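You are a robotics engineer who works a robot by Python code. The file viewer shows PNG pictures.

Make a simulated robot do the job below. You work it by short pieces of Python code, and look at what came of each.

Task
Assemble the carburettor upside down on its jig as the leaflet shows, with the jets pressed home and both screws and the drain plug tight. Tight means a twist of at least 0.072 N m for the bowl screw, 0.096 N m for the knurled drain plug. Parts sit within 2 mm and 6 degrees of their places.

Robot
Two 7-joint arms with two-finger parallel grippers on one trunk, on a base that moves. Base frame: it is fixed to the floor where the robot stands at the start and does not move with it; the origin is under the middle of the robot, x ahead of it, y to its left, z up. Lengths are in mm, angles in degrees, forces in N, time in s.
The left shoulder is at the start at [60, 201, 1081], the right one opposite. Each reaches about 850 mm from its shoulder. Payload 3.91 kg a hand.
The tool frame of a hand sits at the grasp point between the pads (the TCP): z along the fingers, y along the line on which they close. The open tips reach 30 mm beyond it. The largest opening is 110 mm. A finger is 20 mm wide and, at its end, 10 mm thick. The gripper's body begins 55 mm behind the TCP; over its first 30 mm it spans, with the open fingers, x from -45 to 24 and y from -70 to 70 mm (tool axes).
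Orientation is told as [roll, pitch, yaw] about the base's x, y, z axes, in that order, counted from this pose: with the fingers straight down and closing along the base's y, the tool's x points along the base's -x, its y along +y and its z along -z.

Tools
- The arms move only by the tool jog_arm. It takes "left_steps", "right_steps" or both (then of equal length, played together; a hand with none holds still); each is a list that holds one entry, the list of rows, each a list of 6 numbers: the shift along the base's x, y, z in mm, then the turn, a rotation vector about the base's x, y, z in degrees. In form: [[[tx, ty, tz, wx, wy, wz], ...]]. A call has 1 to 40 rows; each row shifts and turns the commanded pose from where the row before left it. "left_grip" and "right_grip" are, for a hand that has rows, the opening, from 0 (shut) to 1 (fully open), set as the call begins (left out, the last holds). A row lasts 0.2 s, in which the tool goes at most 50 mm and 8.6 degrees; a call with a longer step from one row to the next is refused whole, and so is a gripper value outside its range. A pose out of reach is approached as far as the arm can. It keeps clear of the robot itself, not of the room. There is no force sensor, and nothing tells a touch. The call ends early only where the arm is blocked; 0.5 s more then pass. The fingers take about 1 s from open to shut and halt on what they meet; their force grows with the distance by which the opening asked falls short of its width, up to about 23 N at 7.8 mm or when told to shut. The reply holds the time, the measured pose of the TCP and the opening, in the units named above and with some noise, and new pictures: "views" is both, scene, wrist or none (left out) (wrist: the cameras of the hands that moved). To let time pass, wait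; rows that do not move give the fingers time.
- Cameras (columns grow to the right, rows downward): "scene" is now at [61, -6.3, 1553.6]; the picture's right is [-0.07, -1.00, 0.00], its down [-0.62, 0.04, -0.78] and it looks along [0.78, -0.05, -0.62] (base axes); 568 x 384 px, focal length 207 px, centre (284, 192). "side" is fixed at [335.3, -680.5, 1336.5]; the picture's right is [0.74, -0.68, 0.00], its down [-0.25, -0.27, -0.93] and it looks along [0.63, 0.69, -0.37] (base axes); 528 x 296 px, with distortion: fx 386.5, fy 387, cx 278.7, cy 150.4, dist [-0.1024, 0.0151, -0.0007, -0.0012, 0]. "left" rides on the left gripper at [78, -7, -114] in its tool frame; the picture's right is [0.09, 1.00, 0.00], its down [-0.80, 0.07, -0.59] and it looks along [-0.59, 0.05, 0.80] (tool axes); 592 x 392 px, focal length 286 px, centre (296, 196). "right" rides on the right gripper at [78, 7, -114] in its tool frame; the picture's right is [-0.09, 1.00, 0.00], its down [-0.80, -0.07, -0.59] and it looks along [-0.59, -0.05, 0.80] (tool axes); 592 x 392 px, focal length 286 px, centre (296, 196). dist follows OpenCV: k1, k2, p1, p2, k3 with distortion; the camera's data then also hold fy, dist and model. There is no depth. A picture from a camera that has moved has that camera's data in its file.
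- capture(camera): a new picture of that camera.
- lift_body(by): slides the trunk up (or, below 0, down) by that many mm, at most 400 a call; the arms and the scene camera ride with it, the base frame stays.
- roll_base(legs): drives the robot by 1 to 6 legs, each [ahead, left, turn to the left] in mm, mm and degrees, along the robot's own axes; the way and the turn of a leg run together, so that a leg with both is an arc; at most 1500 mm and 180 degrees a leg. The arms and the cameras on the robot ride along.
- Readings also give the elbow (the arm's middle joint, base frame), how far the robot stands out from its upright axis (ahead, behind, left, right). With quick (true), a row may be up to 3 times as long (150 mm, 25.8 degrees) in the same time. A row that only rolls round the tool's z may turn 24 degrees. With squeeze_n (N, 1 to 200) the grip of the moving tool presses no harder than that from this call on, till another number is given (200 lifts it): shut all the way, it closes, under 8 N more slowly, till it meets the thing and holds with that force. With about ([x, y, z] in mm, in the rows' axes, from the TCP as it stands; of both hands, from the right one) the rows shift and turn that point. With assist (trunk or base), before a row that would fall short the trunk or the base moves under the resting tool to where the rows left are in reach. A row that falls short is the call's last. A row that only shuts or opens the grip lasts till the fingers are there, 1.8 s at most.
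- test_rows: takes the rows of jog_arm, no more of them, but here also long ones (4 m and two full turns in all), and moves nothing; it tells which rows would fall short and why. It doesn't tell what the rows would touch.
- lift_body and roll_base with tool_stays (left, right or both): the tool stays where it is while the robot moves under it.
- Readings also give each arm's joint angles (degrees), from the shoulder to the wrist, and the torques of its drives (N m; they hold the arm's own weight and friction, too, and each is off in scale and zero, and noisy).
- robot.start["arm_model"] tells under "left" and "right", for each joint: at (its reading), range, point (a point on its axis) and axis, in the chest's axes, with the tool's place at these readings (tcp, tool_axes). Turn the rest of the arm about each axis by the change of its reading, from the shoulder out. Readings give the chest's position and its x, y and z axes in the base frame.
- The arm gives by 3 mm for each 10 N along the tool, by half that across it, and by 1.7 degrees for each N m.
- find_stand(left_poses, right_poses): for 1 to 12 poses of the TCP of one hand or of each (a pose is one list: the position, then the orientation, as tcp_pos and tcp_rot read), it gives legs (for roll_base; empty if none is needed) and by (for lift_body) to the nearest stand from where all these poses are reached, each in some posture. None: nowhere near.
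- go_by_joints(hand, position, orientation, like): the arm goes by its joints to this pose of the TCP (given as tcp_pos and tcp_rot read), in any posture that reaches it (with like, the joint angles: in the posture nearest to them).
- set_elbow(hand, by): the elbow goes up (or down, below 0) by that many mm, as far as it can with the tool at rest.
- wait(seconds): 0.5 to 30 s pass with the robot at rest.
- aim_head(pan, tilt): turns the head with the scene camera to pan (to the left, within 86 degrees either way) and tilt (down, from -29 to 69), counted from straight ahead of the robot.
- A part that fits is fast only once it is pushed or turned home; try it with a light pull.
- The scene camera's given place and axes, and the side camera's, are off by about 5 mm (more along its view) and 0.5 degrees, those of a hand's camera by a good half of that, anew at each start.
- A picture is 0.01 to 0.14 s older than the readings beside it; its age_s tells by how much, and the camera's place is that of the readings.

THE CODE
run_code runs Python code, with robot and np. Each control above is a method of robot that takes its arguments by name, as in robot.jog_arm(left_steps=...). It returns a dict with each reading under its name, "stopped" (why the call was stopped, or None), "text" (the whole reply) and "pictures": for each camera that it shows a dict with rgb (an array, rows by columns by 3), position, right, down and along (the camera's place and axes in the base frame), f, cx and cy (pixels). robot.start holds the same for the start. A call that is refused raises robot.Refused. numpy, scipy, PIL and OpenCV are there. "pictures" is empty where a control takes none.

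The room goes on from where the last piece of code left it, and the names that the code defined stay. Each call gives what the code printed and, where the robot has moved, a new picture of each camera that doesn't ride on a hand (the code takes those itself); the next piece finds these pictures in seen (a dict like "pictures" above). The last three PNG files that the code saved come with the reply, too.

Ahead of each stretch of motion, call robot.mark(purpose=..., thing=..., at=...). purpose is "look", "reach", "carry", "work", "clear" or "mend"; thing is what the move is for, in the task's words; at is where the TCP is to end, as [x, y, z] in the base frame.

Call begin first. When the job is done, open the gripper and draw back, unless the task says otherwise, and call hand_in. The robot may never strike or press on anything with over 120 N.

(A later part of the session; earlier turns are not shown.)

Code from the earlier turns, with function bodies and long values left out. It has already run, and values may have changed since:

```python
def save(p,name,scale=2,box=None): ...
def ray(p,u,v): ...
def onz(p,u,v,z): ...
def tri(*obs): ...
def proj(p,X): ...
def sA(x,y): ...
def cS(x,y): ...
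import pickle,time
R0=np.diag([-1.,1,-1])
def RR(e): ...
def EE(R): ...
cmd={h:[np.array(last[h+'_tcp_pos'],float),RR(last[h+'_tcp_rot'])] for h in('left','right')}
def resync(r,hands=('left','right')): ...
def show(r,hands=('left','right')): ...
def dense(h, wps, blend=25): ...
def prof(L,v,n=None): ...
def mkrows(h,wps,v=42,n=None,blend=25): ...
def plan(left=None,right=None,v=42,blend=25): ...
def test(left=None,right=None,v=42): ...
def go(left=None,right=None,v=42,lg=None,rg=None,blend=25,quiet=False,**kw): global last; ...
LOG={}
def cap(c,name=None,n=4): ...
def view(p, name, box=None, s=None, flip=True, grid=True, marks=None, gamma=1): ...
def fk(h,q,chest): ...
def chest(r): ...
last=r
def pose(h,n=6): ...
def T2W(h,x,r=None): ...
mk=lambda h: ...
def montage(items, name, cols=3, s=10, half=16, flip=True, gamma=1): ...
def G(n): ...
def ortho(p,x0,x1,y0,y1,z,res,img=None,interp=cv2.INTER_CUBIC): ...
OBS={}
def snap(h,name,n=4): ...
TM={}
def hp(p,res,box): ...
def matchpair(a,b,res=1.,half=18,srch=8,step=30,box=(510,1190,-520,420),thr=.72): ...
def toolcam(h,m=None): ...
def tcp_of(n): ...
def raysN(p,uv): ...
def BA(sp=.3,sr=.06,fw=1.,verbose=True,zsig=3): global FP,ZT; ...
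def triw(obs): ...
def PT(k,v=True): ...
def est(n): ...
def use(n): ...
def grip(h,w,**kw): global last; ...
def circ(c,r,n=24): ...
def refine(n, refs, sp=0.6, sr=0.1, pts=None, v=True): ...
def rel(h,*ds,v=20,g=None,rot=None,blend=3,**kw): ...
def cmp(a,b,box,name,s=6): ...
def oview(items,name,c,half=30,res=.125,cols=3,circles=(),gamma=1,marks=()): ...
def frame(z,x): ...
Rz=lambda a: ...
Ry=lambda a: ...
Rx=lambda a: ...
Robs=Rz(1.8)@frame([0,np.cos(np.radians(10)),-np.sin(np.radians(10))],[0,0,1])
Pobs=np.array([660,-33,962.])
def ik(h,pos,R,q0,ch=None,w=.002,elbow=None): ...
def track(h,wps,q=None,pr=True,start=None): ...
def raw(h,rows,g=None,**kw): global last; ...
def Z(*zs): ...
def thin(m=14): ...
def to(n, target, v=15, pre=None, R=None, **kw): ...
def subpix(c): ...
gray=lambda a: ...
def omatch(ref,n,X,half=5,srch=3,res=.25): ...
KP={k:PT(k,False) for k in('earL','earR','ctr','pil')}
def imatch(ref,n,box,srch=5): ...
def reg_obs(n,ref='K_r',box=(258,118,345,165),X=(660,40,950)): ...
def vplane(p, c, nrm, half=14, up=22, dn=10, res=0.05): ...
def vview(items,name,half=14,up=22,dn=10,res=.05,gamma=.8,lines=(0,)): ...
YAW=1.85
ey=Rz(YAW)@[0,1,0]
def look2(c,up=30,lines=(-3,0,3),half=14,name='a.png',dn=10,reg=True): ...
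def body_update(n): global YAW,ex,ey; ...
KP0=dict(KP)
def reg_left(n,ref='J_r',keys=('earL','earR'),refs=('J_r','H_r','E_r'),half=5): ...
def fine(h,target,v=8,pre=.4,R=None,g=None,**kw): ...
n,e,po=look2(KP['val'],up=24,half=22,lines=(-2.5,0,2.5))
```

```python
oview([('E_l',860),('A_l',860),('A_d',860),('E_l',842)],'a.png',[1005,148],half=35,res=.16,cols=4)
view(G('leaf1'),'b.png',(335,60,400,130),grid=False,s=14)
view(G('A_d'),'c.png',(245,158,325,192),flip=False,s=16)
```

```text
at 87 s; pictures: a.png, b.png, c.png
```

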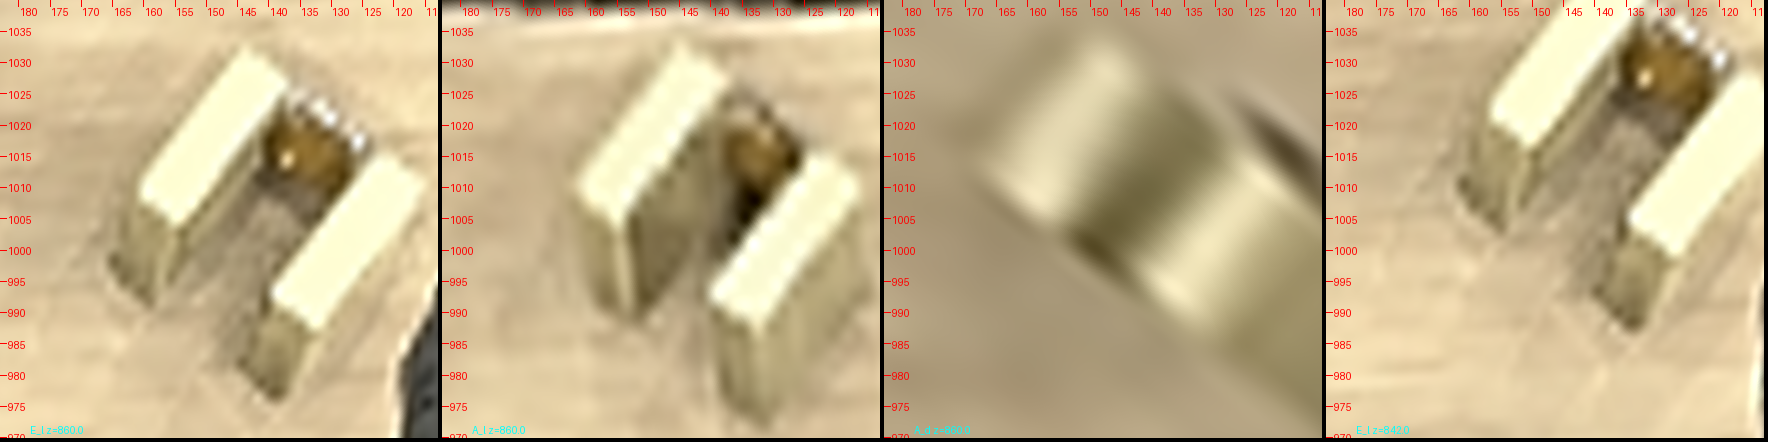

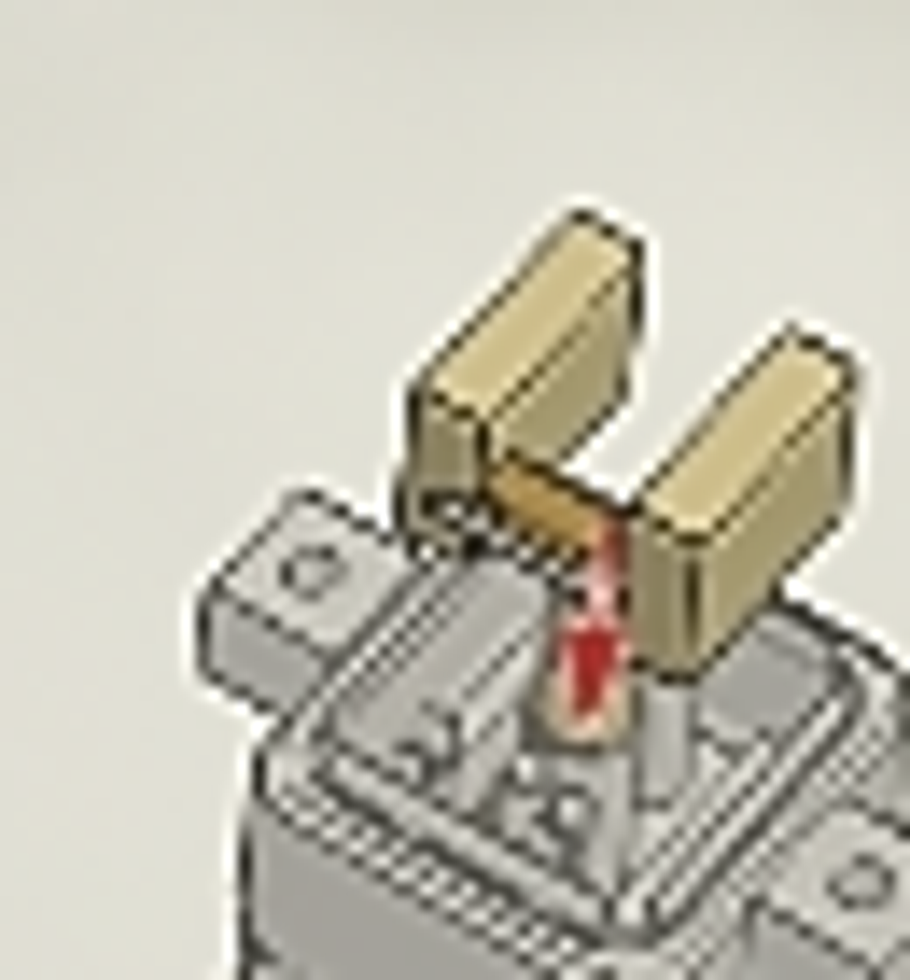

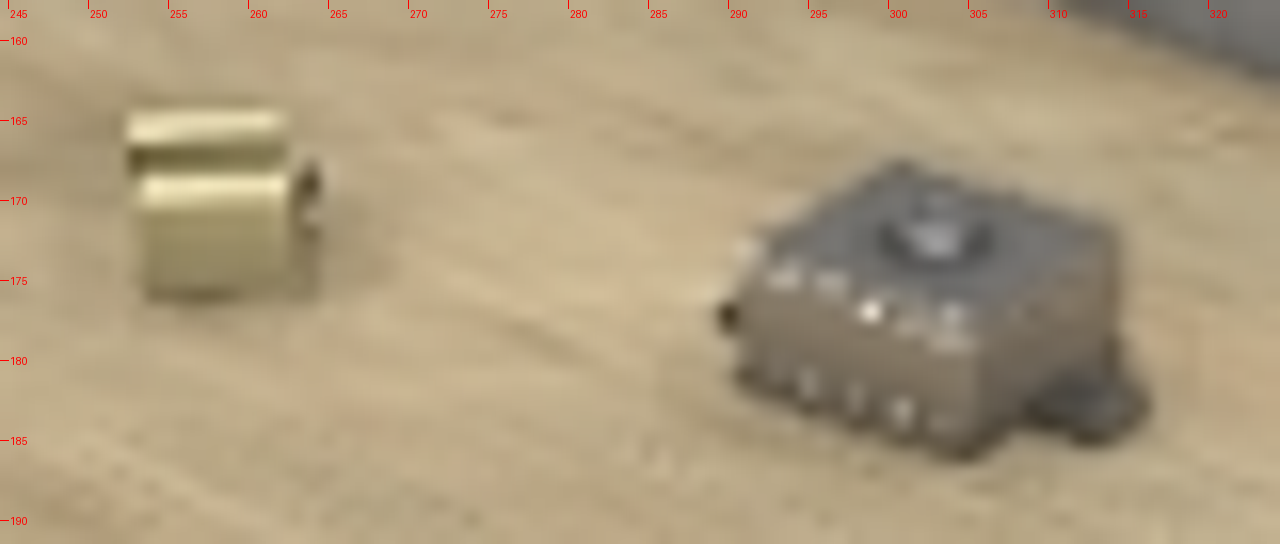

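```python
print('TR',tri((G('A_l'),443,155),(G('A_d'),136.2,100.8)))
print('backfoot',onz(G('A_d'),30+700/6-.5,40+855/6-.5,841),onz(G('A_l'),419,96,841),'sheet',onz(G('A_l'),364.5,98.5,841))
print('BR',onz(G('A_d'),30+388/6-.5,40+1055/6-.5,841))
r=LOG['B_r']['r'];f=fk('right',r['right_joint angles'],chest(r));E,Wp=f[2][3],f[2][5]
pd=G('B_d');mk=[]
for t in np.linspace(0,1,9):
    X=E+(Wp-E)*t;d=np.cross(Wp-E,X-pd['position']);d/=np.linalg.norm(d);mk+=[X,X+40*d,X-40*d,X+60*d,X-60*d]
view(pd,'a.png',(130,0,400,200),flip=False,marks=mk)
oview([('E_l',850),('A_l',850),('0right',850),('E_l',856),('A_l',856),('0right',856)],'b.png',[809,277],half=55,res=.22,cols=3,gamma=.5)
view(G('A_d'),'c.png',(145,160,200,190),flip=False,gamma=.5)
```

```text
TR (array([ 697.5,  219.3, 1106.1]), [1.0, 1.0])
backfoot [730.5 311.7 841. ] [729.5 306.2 841. ] sheet [740.8 221.6 841. ]
BR [549.5 223.1 841. ]
at 87 s; pictures: a.png, b.png, c.png
```

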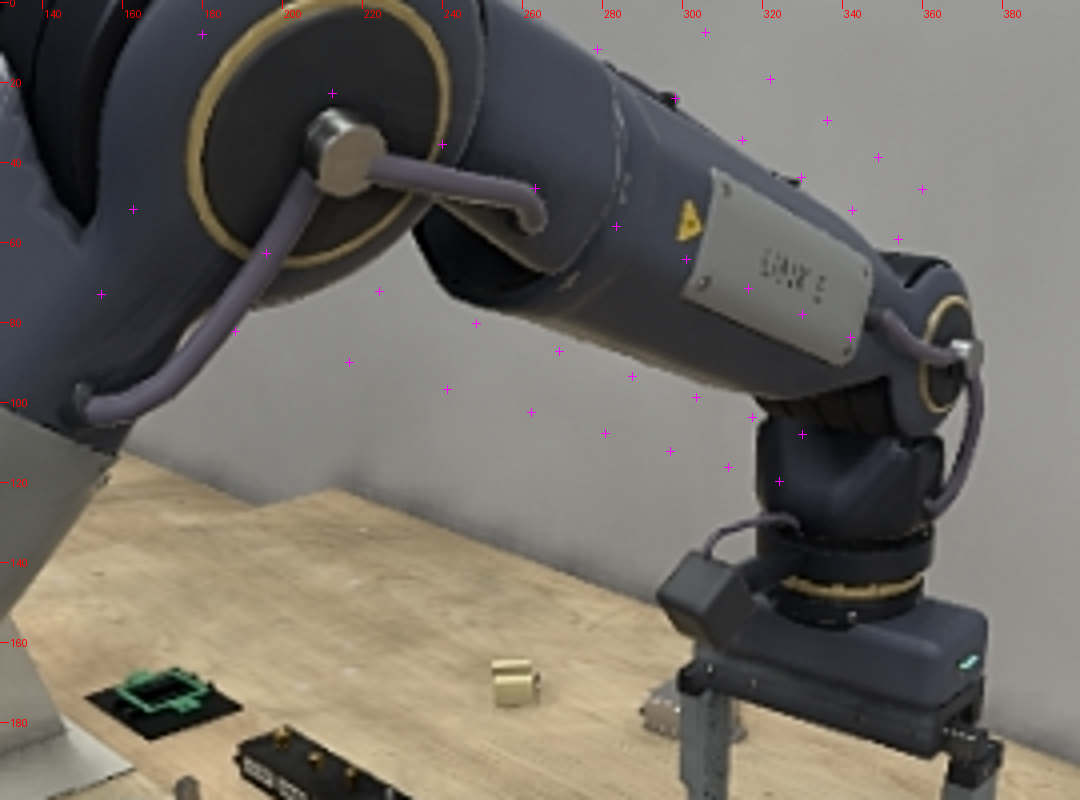

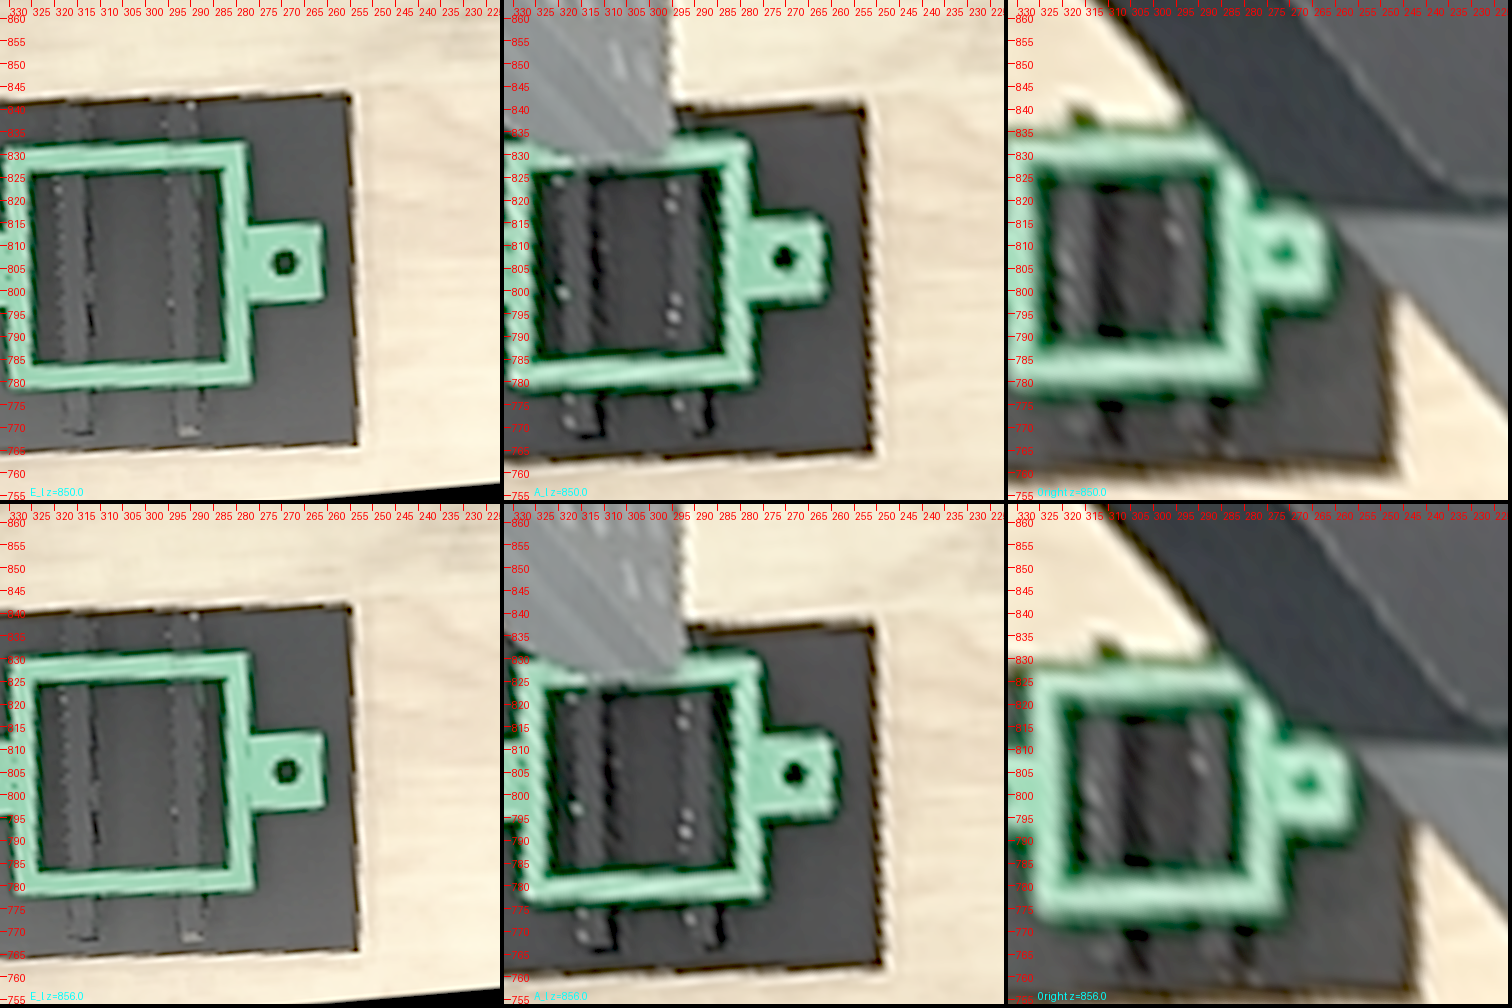

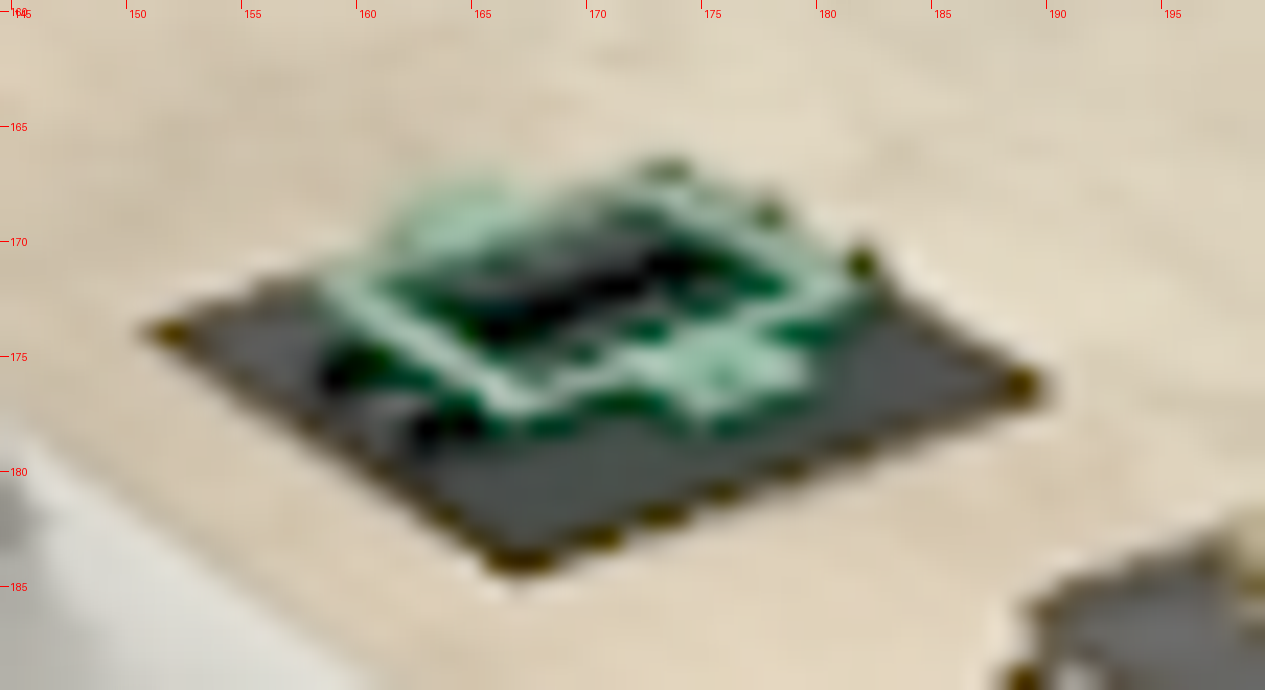

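```python
Rf=lambda t:Rz(141)@Ry(t)@R0
for t in(0,8,14,20):
    R=Rf(t);p=np.array([1009.5,139,856])-30*R[:,2]
    r=robot.find_stand(left_poses=[list(map(float,np.r_[p,EE(R)]))],right_poses=[list(map(float,np.r_[Pobs,EE(Robs)]))]);print(t,r['legs'],r['by'])
for x in (940,960,980,1000,1020):
    r=robot.find_stand(left_poses=[[x,139,886,0,0,0]]);print(x,r['legs'],r['by'])
view(G('A_d'),'a.png',(0,150,160,296),flip=False,gamma=.6,marks=circ([250,-60,0],290,48)+circ([250,-60,300],290,48)+circ([250,-60,840],150,48))
print(last['stands out'])
```

```text
0 None None
8 None None
14 [[0.0, 150.0, 0.0], [0.0, 0.0, -30.0]] -200.0
20 [[0.0, 150.0, 0.0], [0.0, 0.0, -30.0]] -200.0
940 [[0.0, 75.0, 0.0], [0.0, 0.0, -60.0]] -200.0
960 [[0.0, 75.0, 0.0], [0.0, 0.0, -60.0]] -200.0
980 [[0.0, 75.0, 0.0], [0.0, 0.0, -60.0]] -200.0
1000 [[0.0, 75.0, 0.0], [0.0, 0.0, -60.0]] -200.0
1020 [[0.0, 75.0, 0.0], [0.0, 0.0, -60.0]] -200.0
[481.0, 287.0, 313.0, 453.0]
at 87 s; pictures: scene, side, a.png
```

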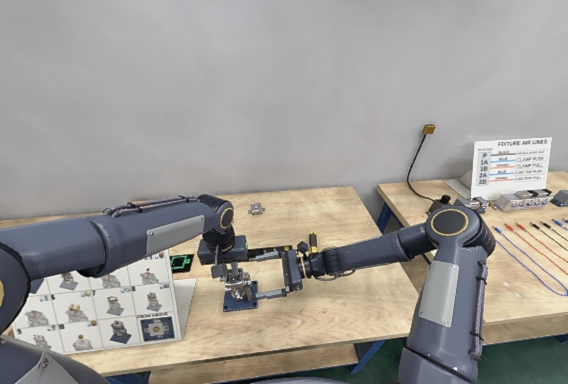

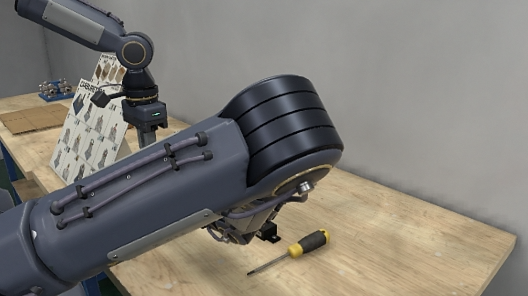

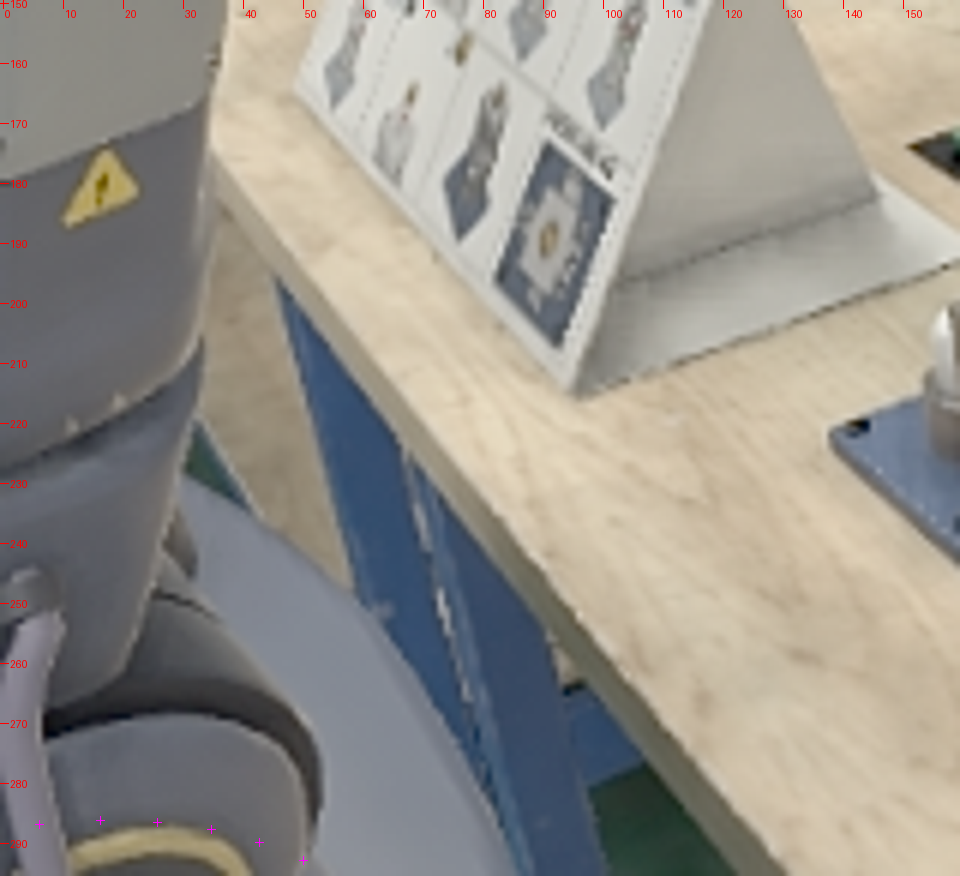

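```python
LF=np.array([np.array([697.5,219.3,1106.1])*s+np.array([549.5,223.1,841])*(1-s)+np.array([-0.03,1,0])*y for s in np.linspace(0,1,16) for y in np.linspace(0,400,41)]+
            [np.array([695,306,1095.])*s+np.array([730,306,841])*(1-s)+np.array([-0.03,1,0])*y for s in np.linspace(0,1,14) for y in np.linspace(0,230,12)])
def segd(a,b,P=LF):
    d=b-a;t=np.clip((P-a)@d/(d@d),0,1);return np.linalg.norm(P-a-t[:,None]*d,axis=1).min()
def clear(f):
    p,R,pts=f;cam=p+R@[78,0,-114]
    body=min(segd(p+R@[x,-70,z],p+R@[x,70,z]) for x in(-45,24) for z in(-55,-120))
    return dict(up=segd(pts[1],pts[3])-60,elb=segd(pts[3],pts[3]+1e-3)-65,fore=segd(pts[3],pts[5])-45,wr=segd(pts[5],p-100*R[:,2])-50,cam=segd(cam,cam-30*R[:,2]+20*R[:,0])-35,body=body)
def sim(h,wps,ch,q,start,label=''):
    sv=cmd[h];cmd[h]=start;L,pos,rot=dense(h,wps);cmd[h]=sv;mins={};emax=0;qs=[]
    for t in np.linspace(0,L,max(2,int(L/25))):
        q,e=ik(h,pos(t),rot(t),q,ch=ch,w=.01);f=fk(h,q,ch);emax=max(emax,e);qs.append(q)
        for k,v in clear(f).items(): mins[k]=min(mins.get(k,1e9),v)
    print(label,'q',q,'err',round(emax,1),'elb',f[2][3],{k:round(v) for k,v in mins.items()},'q7rng',np.round(np.array(qs)[:,6].min()),np.round(np.array(qs)[:,6].max()))
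    return q,[pos(L),rot(L)]
for hd,dy in((-15,0),(-25,0),(-25,30)):
    ch=(np.array([252,-59.5+dy,1141]),Rz(hd));print('heading',hd,dy)
    q,e=ik('left',*cmd['left'],last['left_joint angles'],ch=ch,w=.01);q0=q
    R=Rf(20);p=np.array([1009.5,139,856])-30*R[:,2]
    q,s=sim('left',[([800,90,1040],Rz(60)@R0),(p+[0,0,70],R),(p,R)],ch,q0,cmd['left'],'float')
    R=Ry(20)@R0;q,s=sim('left',[(p+[0,0,70],None),([800,90,1060],Rz(60)@R0),([670,60,1060],R),([670,60,1010],R)],ch,q,s,' place')
    R=Rz(2)@Ry(20)@R0;p=np.array([805,303,848])-30*R[:,2]
    q,s=sim('left',[([680,60,1050],None),([820,130,1030],None),(p+[0,0,80],R),(p,R)],ch,q,s,'gasket')
    R=Ry(-32)@R0;p=np.array([1069,20,855])-30*R[:,2]
    q,s=sim('left',[([900,30,1030],None),(p+[0,0,70],R),(p,R)],ch,q0,cmd['left'],'bowl')
    print(ik('right',Pobs,Robs,last['right_joint angles'],ch=ch,w=.01),ik('right',np.array([840,-205,875]),R0,last['right_joint angles'],ch=ch,w=.01))
```

```text
heading -15 0
float q [ 10.1  69.2 -33.6  47.9  35.5  48.8 115.7] err 0.0 elb [ 685.   129.6 1235.2] {'up': 96, 'elb': 93, 'fore': 82, 'wr': 101, 'cam': 160, 'body': 68} q7rng 33.0 118.0
 place q [-12.5  30.6 -19.4 106.6  -6.8  62.8  16.6] err 0.0 elb [ 539.   139.3 1427.7] {'up': 96, 'elb': 93, 'fore': 82, 'wr': 109, 'cam': 140, 'body': 77} q7rng 17.0 118.0
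gasket q [ 25.   58.6 -21.   60.6  -4.9  70.1 -15.1] err 0.0 elb [ 658.1  221.3 1265.3] {'up': 102, 'elb': 99, 'fore': 50, 'wr': 86, 'cam': 35, 'body': 71} q7rng -15.0 17.0
bowl q [ -0.1  75.7 -21.7  45.8  -9.7  26.5  17.7] err 0.0 elb [ 683.9   62.3 1220.7] {'up': 131, 'elb': 130, 'fore': 143, 'wr': 119, 'cam': 147, 'body': 90} q7rng 14.0 33.0
(array([ 7.9, 73.8, 25.6, 95.9, 50.9, 45. , 34.4]), np.float64(0.0015599116130184038)) (array([-23.8,  79.9, -14.1,  49.4,  -5.7,  58.4,   8.8]), np.float64(0.00581247740258594))
heading -25 0
float q [ 19.3  61.4 -34.2  58.2  39.8  45.2 108.1] err 0.0 elb [ 706.1  114.  1260. ] {'up': 118, 'elb': 122, 'fore': 106, 'wr': 101, 'cam': 160, 'body': 68} q7rng 35.0 111.0
 place q [ -6.4  23.  -25.2 113.4  -7.3  60.   14.5] err 0.0 elb [ 547.7  127.4 1438.8] {'up': 118, 'elb': 122, 'fore': 106, 'wr': 109, 'cam': 140, 'body': 77} q7rng 14.0 111.0
gasket q [ 34.6  53.1 -25.3  67.1  -0.5  65.9 -20.7] err 0.0 elb [ 681.9  198.2 1279.5] {'up': 108, 'elb': 110, 'fore': 65, 'wr': 86, 'cam': 35, 'body': 71} q7rng -21.0 15.0
bowl q [  7.7  66.8 -24.4  58.7  -5.8  19.   14.3] err 0.0 elb [ 704.7   45.1 1252.4] {'up': 152, 'elb': 163, 'fore': 170, 'wr': 119, 'cam': 147, 'body': 90} q7rng 12.0 35.0
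(array([-3.4, 79. , 24.9, 87.4, 47.6, 49.1, 40.6]), np.float64(0.002606399603683209)) (array([-31.2,  91.1, -14.6,  31. ,  -2.8,  68.2,   6.4]), np.float64(0.011583708809065861))
heading -25 30
float q [ 16.2  61.7 -33.9  59.6  38.9  43.3 111. ] err 0.0 elb [ 705.   128.3 1263.9] {'up': 111, 'elb': 117, 'fore': 103, 'wr': 101, 'cam': 160, 'body': 68} q7rng 40.0 114.0
 place q [ -9.   24.9 -23.1 112.5  -6.   60.   18.4] err 0.0 elb [ 552.7  145.5 1437. ] {'up': 111, 'elb': 117, 'fore': 103, 'wr': 109, 'cam': 140, 'body': 77} q7rng 18.0 114.0
gasket q [ 31.6  52.3 -24.5  70.5  -1.2  64.4 -17.2] err 0.0 elb [ 681.9  215.7 1287.6] {'up': 111, 'elb': 117, 'fore': 68, 'wr': 86, 'cam': 35, 'body': 71} q7rng -17.0 19.0
bowl q [  4.8  68.7 -25.2  56.9  -8.1  20.4  19.6] err 0.0 elb [ 702.5   56.5 1247.9] {'up': 139, 'elb': 151, 'fore': 161, 'wr': 119, 'cam': 147, 'body': 90} q7rng 16.0 40.0
(array([-0.6, 77.2, 23.6, 87.7, 45.6, 52.2, 41.2]), np.float64(0.002689201929385841)) (array([-28.6,  89.6, -14.5,  32.5,  -3.4,  67.5,   3.9]), np.float64(0.010885892746060626))
at 87 s; pictures: none, as the robot has not moved
```

```python
robot.mark(purpose='reach',thing='float',at=[1001,146,884])
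b0=last
last=robot.lift_body(by=55,tool_stays='both');show(last)
last=robot.roll_base(legs=[[0,0,-20]],tool_stays='both');show(last);print(last['trunk travel left (down, up)'])
snap('left','W_l');snap('right','W_r');refine('W_l',('J_r','H_r','E_r'));po=reg_obs('W_r');view(G('W_r'),'a.png',(200,0,400,170),flip=False)
```

```text
left [ 644.3   59.  1039.8] [ 0.  -0.2  1.6] w 15.9 q [-34.6  25.8 -19.3 113.5 -14.7  48.5  28.9] elb [431.4, 169.8, 1451.6]
right [660.5 -35.2 962. ] [ -3.2  79.8 -91.5] w 109.7 q [ 26.3  65.3  27.5 108.3  56.2  40.9  25.2] elb [584.0, -440.6, 1224.3]
t 88.8 stopped None chest [254.2, -59.5, 1136.5] base [249.8, -59.8, -0.3]
left [ 643.7   60.3 1039.6] [ 0.1 -0.2  1.3] w 15.9 q [-27.4   8.3 -30.7 127.1 -22.3  46.7  33.9] elb [450.3, 176.9, 1457.3]
right [659.1 -33.5 962.7] [ -3.3  79.9 -91.8] w 109.7 q [ 2.5 75.6 26.2 92.8 49.  45.9 38.4] elb [530.5, -423.4, 1213.9]
t 92.2 stopped None chest [254.1, -59.2, 1136.5] base [244.9, -59.9, -20.3]
[-581.0, 9.0]
W_l 46 pts rms 0.46 e [-0.86, -0.55, -0.05, -0.04, 0.08, -0.03] tcp [643.72, 60.81, 1039.59] [0.06, -0.17, 1.19]
obs shift [0.15, 0.03] 0.95
at 92 s; pictures: scene, side, a.png
```

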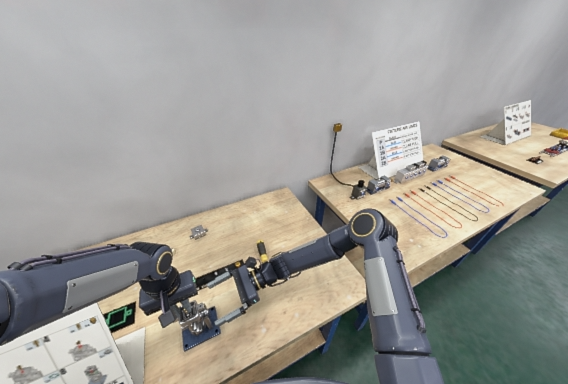

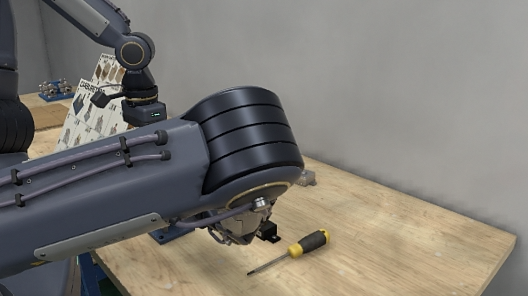

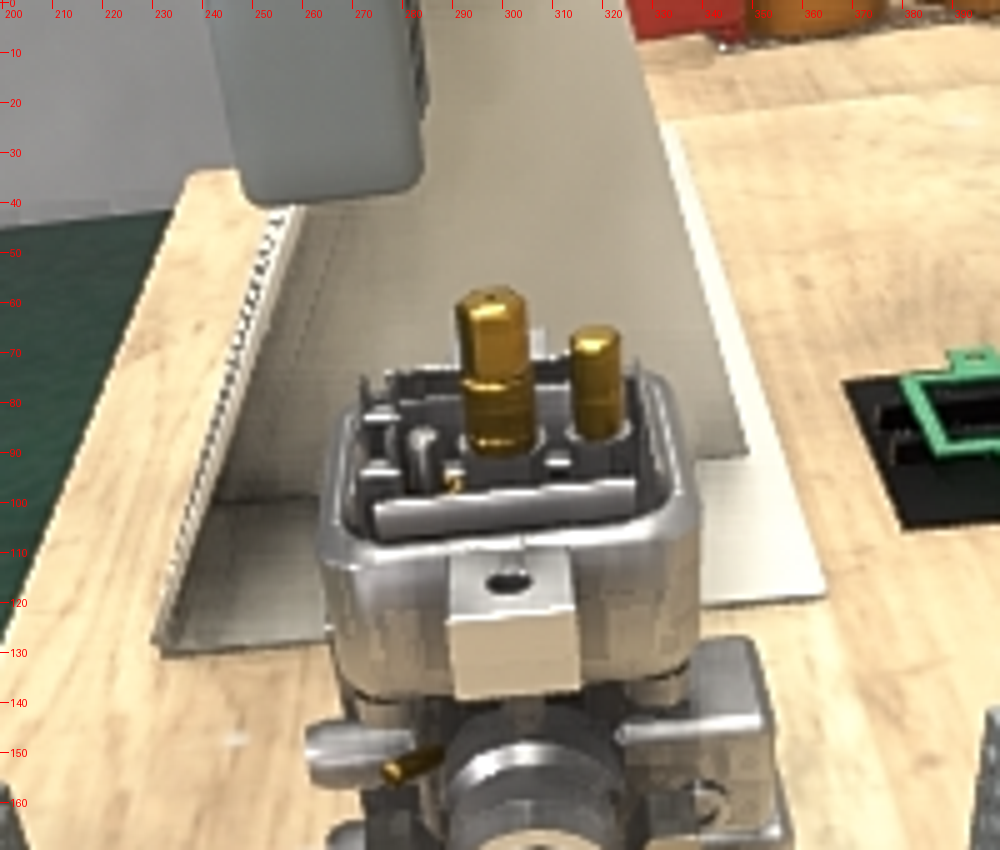

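```python
use('W_l');resync(last,['right'])
R=Rf(20);pf=np.array([1009.5,139,856])-30*R[:,2]
W=[([700,68,1050],Rz(15)@R0),([900,115,1020],Rz(100)@Ry(10)@R0),(pf+[0,0,75],R),(pf+[0,0,45],R)]
test(left=W);sim('left',W,chest(last),last['left_joint angles'],cmd['left'])
robot.mark(purpose='reach',thing='float',at=[float(x) for x in pf])
go(left=W,v=38,blend=40,lg=56)
print(clear(fk('left',last['left_joint angles'],chest(last))))
snap('left','X_l');view(G('X_l'),'a.png',(0,0,592,250),s=3);refine('X_l',['E_l','A_l','A_d','K_l']);view(G('X_l'),'b.png',(250,85,350,175))
```

```text
every row is in reach
 q [ 10.7  60.3 -38.7  55.8  39.1  50.9 112.3] err 0.0 elb [ 686.6  112.2 1275.2] {'up': 132, 'elb': 135, 'fore': 116, 'wr': 100, 'cam': 153, 'body': 73} q7rng 34.0 113.0
left [1000.9  145.2  930.6] [  0.1  19.9 140.7] w 55.8 q [ 10.6  59.9 -38.4  56.   38.6  51.1 112.4] elb [682.0, 113.2, 1278.4]
t 97.8 stopped None chest [252.6, -59.0, 1135.8] base [244.9, -59.9, -20.3]
 err [-0.6 -0.3  1.4]
{'up': np.float64(132.48301507063638), 'elb': np.float64(135.9221661809048), 'fore': np.float64(115.8221086011705), 'wr': np.float64(200.1289740060405), 'cam': np.float64(309.72406383492563), 'body': np.float64(221.54833077912454)}
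X_l 62 pts rms 1.16 e [0.59, -1.05, 0.61, -0.07, -0.01, 0.01] tcp [1001.67, 144.25, 929.54] [0.12, 19.8, 140.76]
at 98 s; pictures: scene, side, a.png, b.png
```

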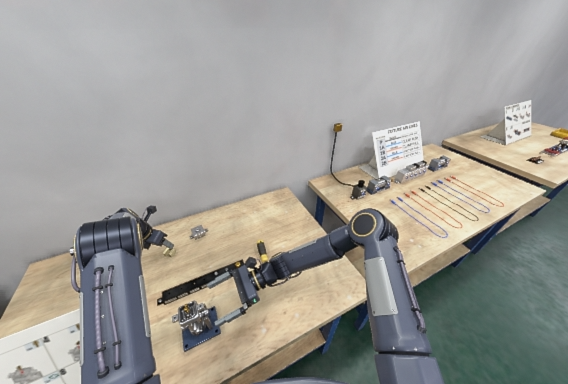

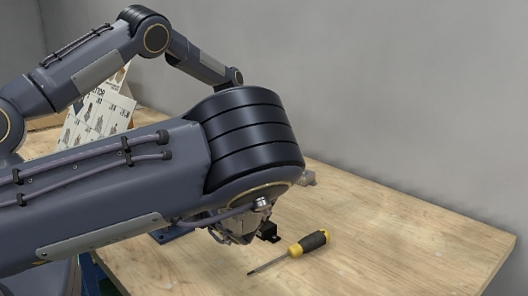

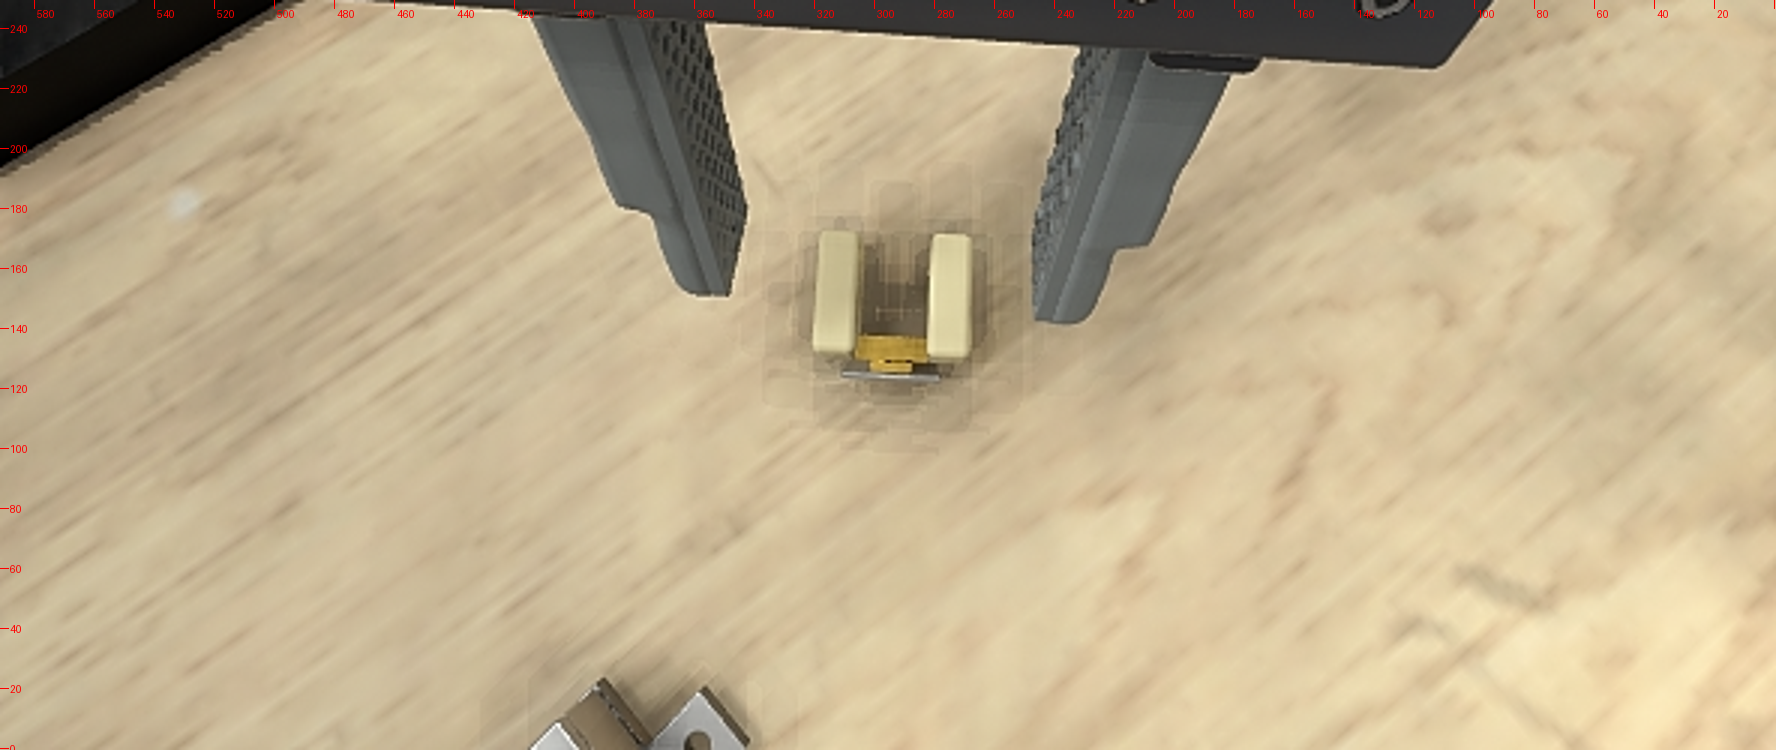

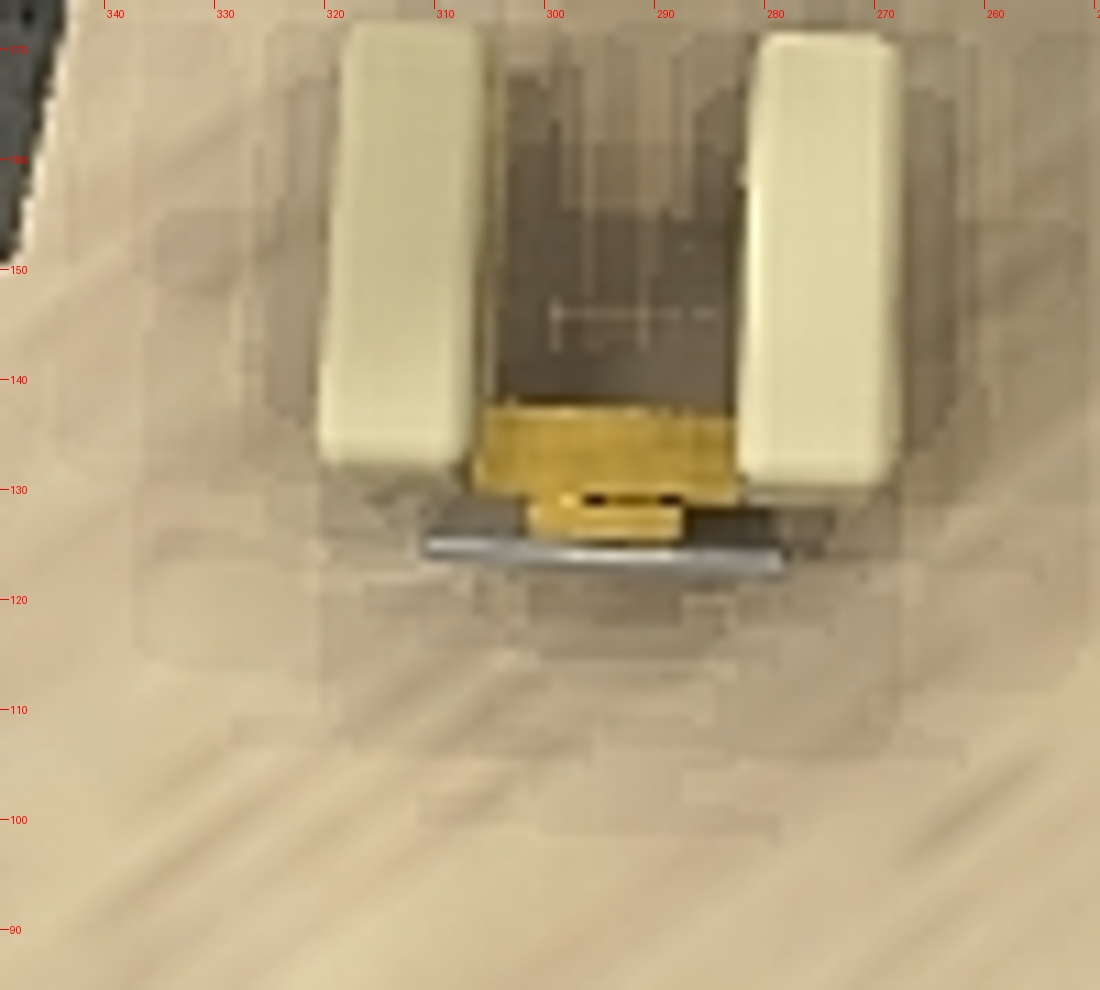

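```python
for k in [k for k in TM if k[3][0]=='v' or k[3] in('L_l','M_l','Q_l','R_l','S_l','T_l','U_l','V_l','W_l')]: del TM[k]
OBS['earL']['O_l']=(347.43,145.48);OBS['earR']['O_l']=(244.81,137.67)
t0=time.time();BA(sp=.5,sr=.07);print(time.time()-t0)
for k in('earL','earR','ctr','pil','holder','scr1','scr2','plug'): PT(k)
oview([(n,z) for z in(860,848) for n in('X_l','E_l','A_l')],'a.png',[1010,140],half=28,res=.12,cols=3)
```

```text
rms [0.38, 0.38, 0.57, 0.71] ZT 840.25 0.46 FP [9.47, 28.48, 0.72] [0.12, 0.5, 0.2]
left [-0.32, -2.2, -4.87, 0.02, -0.11, 0.01] [0.16, 0.29, 0.51, 0.03, 0.03, 0.03]
right [-0.61, -2.15, -6.42, 0.2, -0.3, -0.23] [0.16, 0.27, 0.51, 0.03, 0.03, 0.03]
side [1.56, -1.0, -0.42, 0.01, 0.18, 0.0] [0.56, 0.47, 0.66, 0.01, 0.03, 0.01]
scene [-0.0, -0.0, 0.0, -0.0, 0.0, 0.0] [4.0, 4.0, 7.0, 0.5, 0.5, 0.5]
  0left [-0.51, 0.11, -0.17, 0.02, 0.05, 0.01]
  0right [0.57, 0.74, 0.04, 0.04, -0.08, -0.02]
  A_l [-0.05, -0.25, -0.22, -0.1, -0.04, 0.0]
  A_r [0.3, -0.06, 0.44, -0.01, 0.03, -0.06]
  B_r [0.44, 0.42, 0.25, 0.04, -0.04, -0.01]
  C_r [-0.7, -0.9, 0.11, -0.03, 0.02, 0.03]
  E_l [0.26, -0.11, 0.15, -0.01, 0.0, -0.02]
  E_r [-0.25, 0.13, -0.64, 0.03, 0.04, -0.01]
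  H_r [0.24, -0.06, -0.14, -0.01, 0.01, 0.03]
  J_r [-0.49, 0.56, 0.3, 0.01, 0.05, 0.05]
  K_l [-0.58, 0.14, -0.21, 0.04, 0.04, -0.03]
  K_r [0.1, -0.04, 0.0, -0.03, -0.05, 0.07]
  O_l [0.63, 0.02, 0.32, 0.0, -0.07, 0.04]
  P_l [0.02, 0.51, -0.24, 0.1, -0.03, 0.0]
  X_l [0.17, -0.72, 0.4, -0.06, -0.01, 0.02]
  leaf2 [-0.75, 0.2, -0.25, -0.02, 0.04, -0.05]
  pre [0.6, -0.68, -0.15, -0.0, 0.02, 0.01]
13.500355243682861
earL [658.68, 95.4, 970.08] {'J_r': [0.2, -0.1], 'K_r': [-0.1, 0.1], 'O_l': [-0.2, 0.2]}
earR [660.98, 26.29, 970.05] {'J_r': [0.2, -0.1], 'K_r': [-0.1, 0.0], 'O_l': [-0.2, 0.2]}
ctr [659.93, 60.67, 972.28] {'J_r': [-0.0, -0.1], 'K_r': [0.1, -0.1]}
pil [673.42, 61.1, 972.25] {'J_r': [-0.0, -0.0], 'K_r': [0.0, -0.0]}
holder [808.47, 138.79, 875.67] {'A_l': [-0.2, 0.1], 'A_r': [0.3, 0.3], 'E_l': [0.0, 0.3], 'K_l': [0.1, -0.2]}
scr1 [812.35, -26.41, 873.02] {'A_l': [-0.1, 0.1], 'A_r': [-0.0, 0.0], 'E_l': [0.1, -0.2]}
scr2 [812.69, -66.46, 873.51] {'A_l': [-0.1, -0.0], 'A_r': [0.0, 0.2], 'E_l': [0.1, -0.2]}
plug [813.91, -111.4, 876.87] {'A_l': [-0.0, -0.1], 'A_r': [0.0, 0.1]}
at 98 s; pictures: a.png
```

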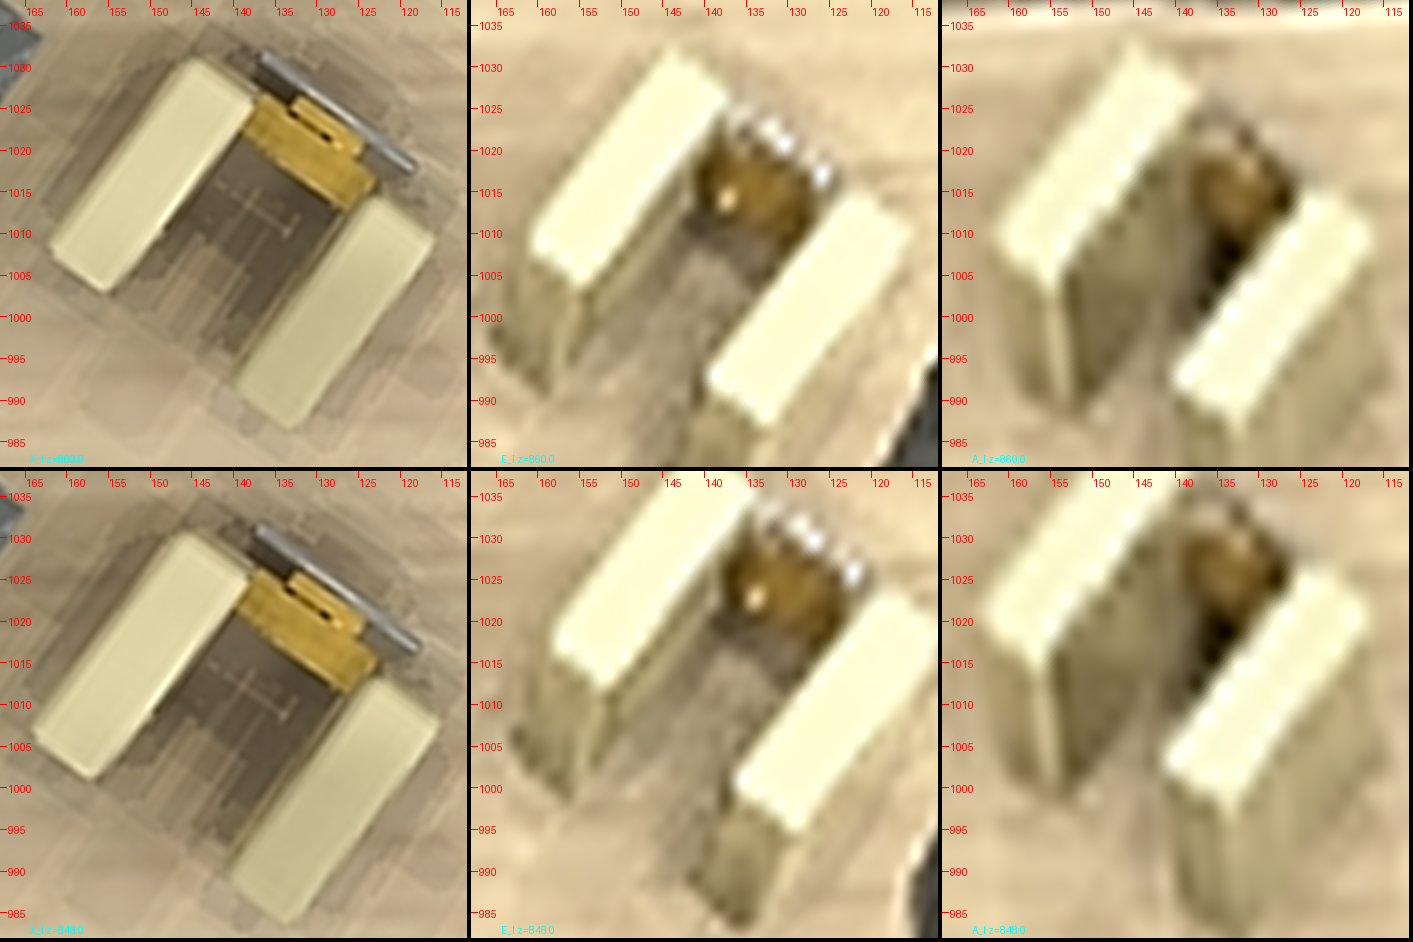

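```python
def body_local(X): return Rz(-YAW).dot(np.array(X)-KP['ctr'])
c0=PT('ctr0',False);L0_=lambda X:Rz(-8.55)@(X-c0)
for nm,o in {'railLfront':[('B_r',306.2,103),('C_r',322.5,148.7)],'railLback':[('B_r',308.2,138.4),('C_r',324,190.7)],'railRback':[('B_r',274,140.6),('C_r',279.3,193.8)],
 'forkLrear':[('B_r',298.9,108),('C_r',314,161)],'forkRrear':[('B_r',274,110),('C_r',279.8,163.7)],'lipFL':[('B_r',311.3,95.8),('C_r',330.2,145.3)],'lipFR':[('B_r',260.7,100),('C_r',261.7,150.2)]}.items():
    X,e=tri(*[(G(n),u,v) for n,u,v in o]);print(nm,L0_(X),e)
oview([(n,z) for z in(961,973.5) for n in('J_r','O_l','v6l')],'a.png',KP['ctr'],half=28,res=.12,cols=3,gamma=.6)
po=reg_obs('W_r');vview([(po,KP['ctr']+ey*8.8,ey),(po,KP['ctr']-ey*8.8,ey)],'b.png',half=24,up=12,dn=12,res=.055,gamma=.7)
```

```text
railLfront [-11.3  13.6 -11. ] [0.0, 0.0]
railLback [ 16.6  13.5 -11.1] [0.0, 0.0]
railRback [ 16.1 -13.3 -10.4] [0.0, 0.0]
forkLrear [-14.6   8.4   7.4] [0.0, 0.0]
forkRrear [-14.4  -8.3   7.2] [0.1, 0.1]
lipFL [-21.2  16.9   5.2] [0.2, 0.2]
lipFR [-20.5 -16.7   3.2] [0.1, 0.1]
obs shift [0.15, 0.03] 0.95
at 98 s; pictures: a.png, b.png
```

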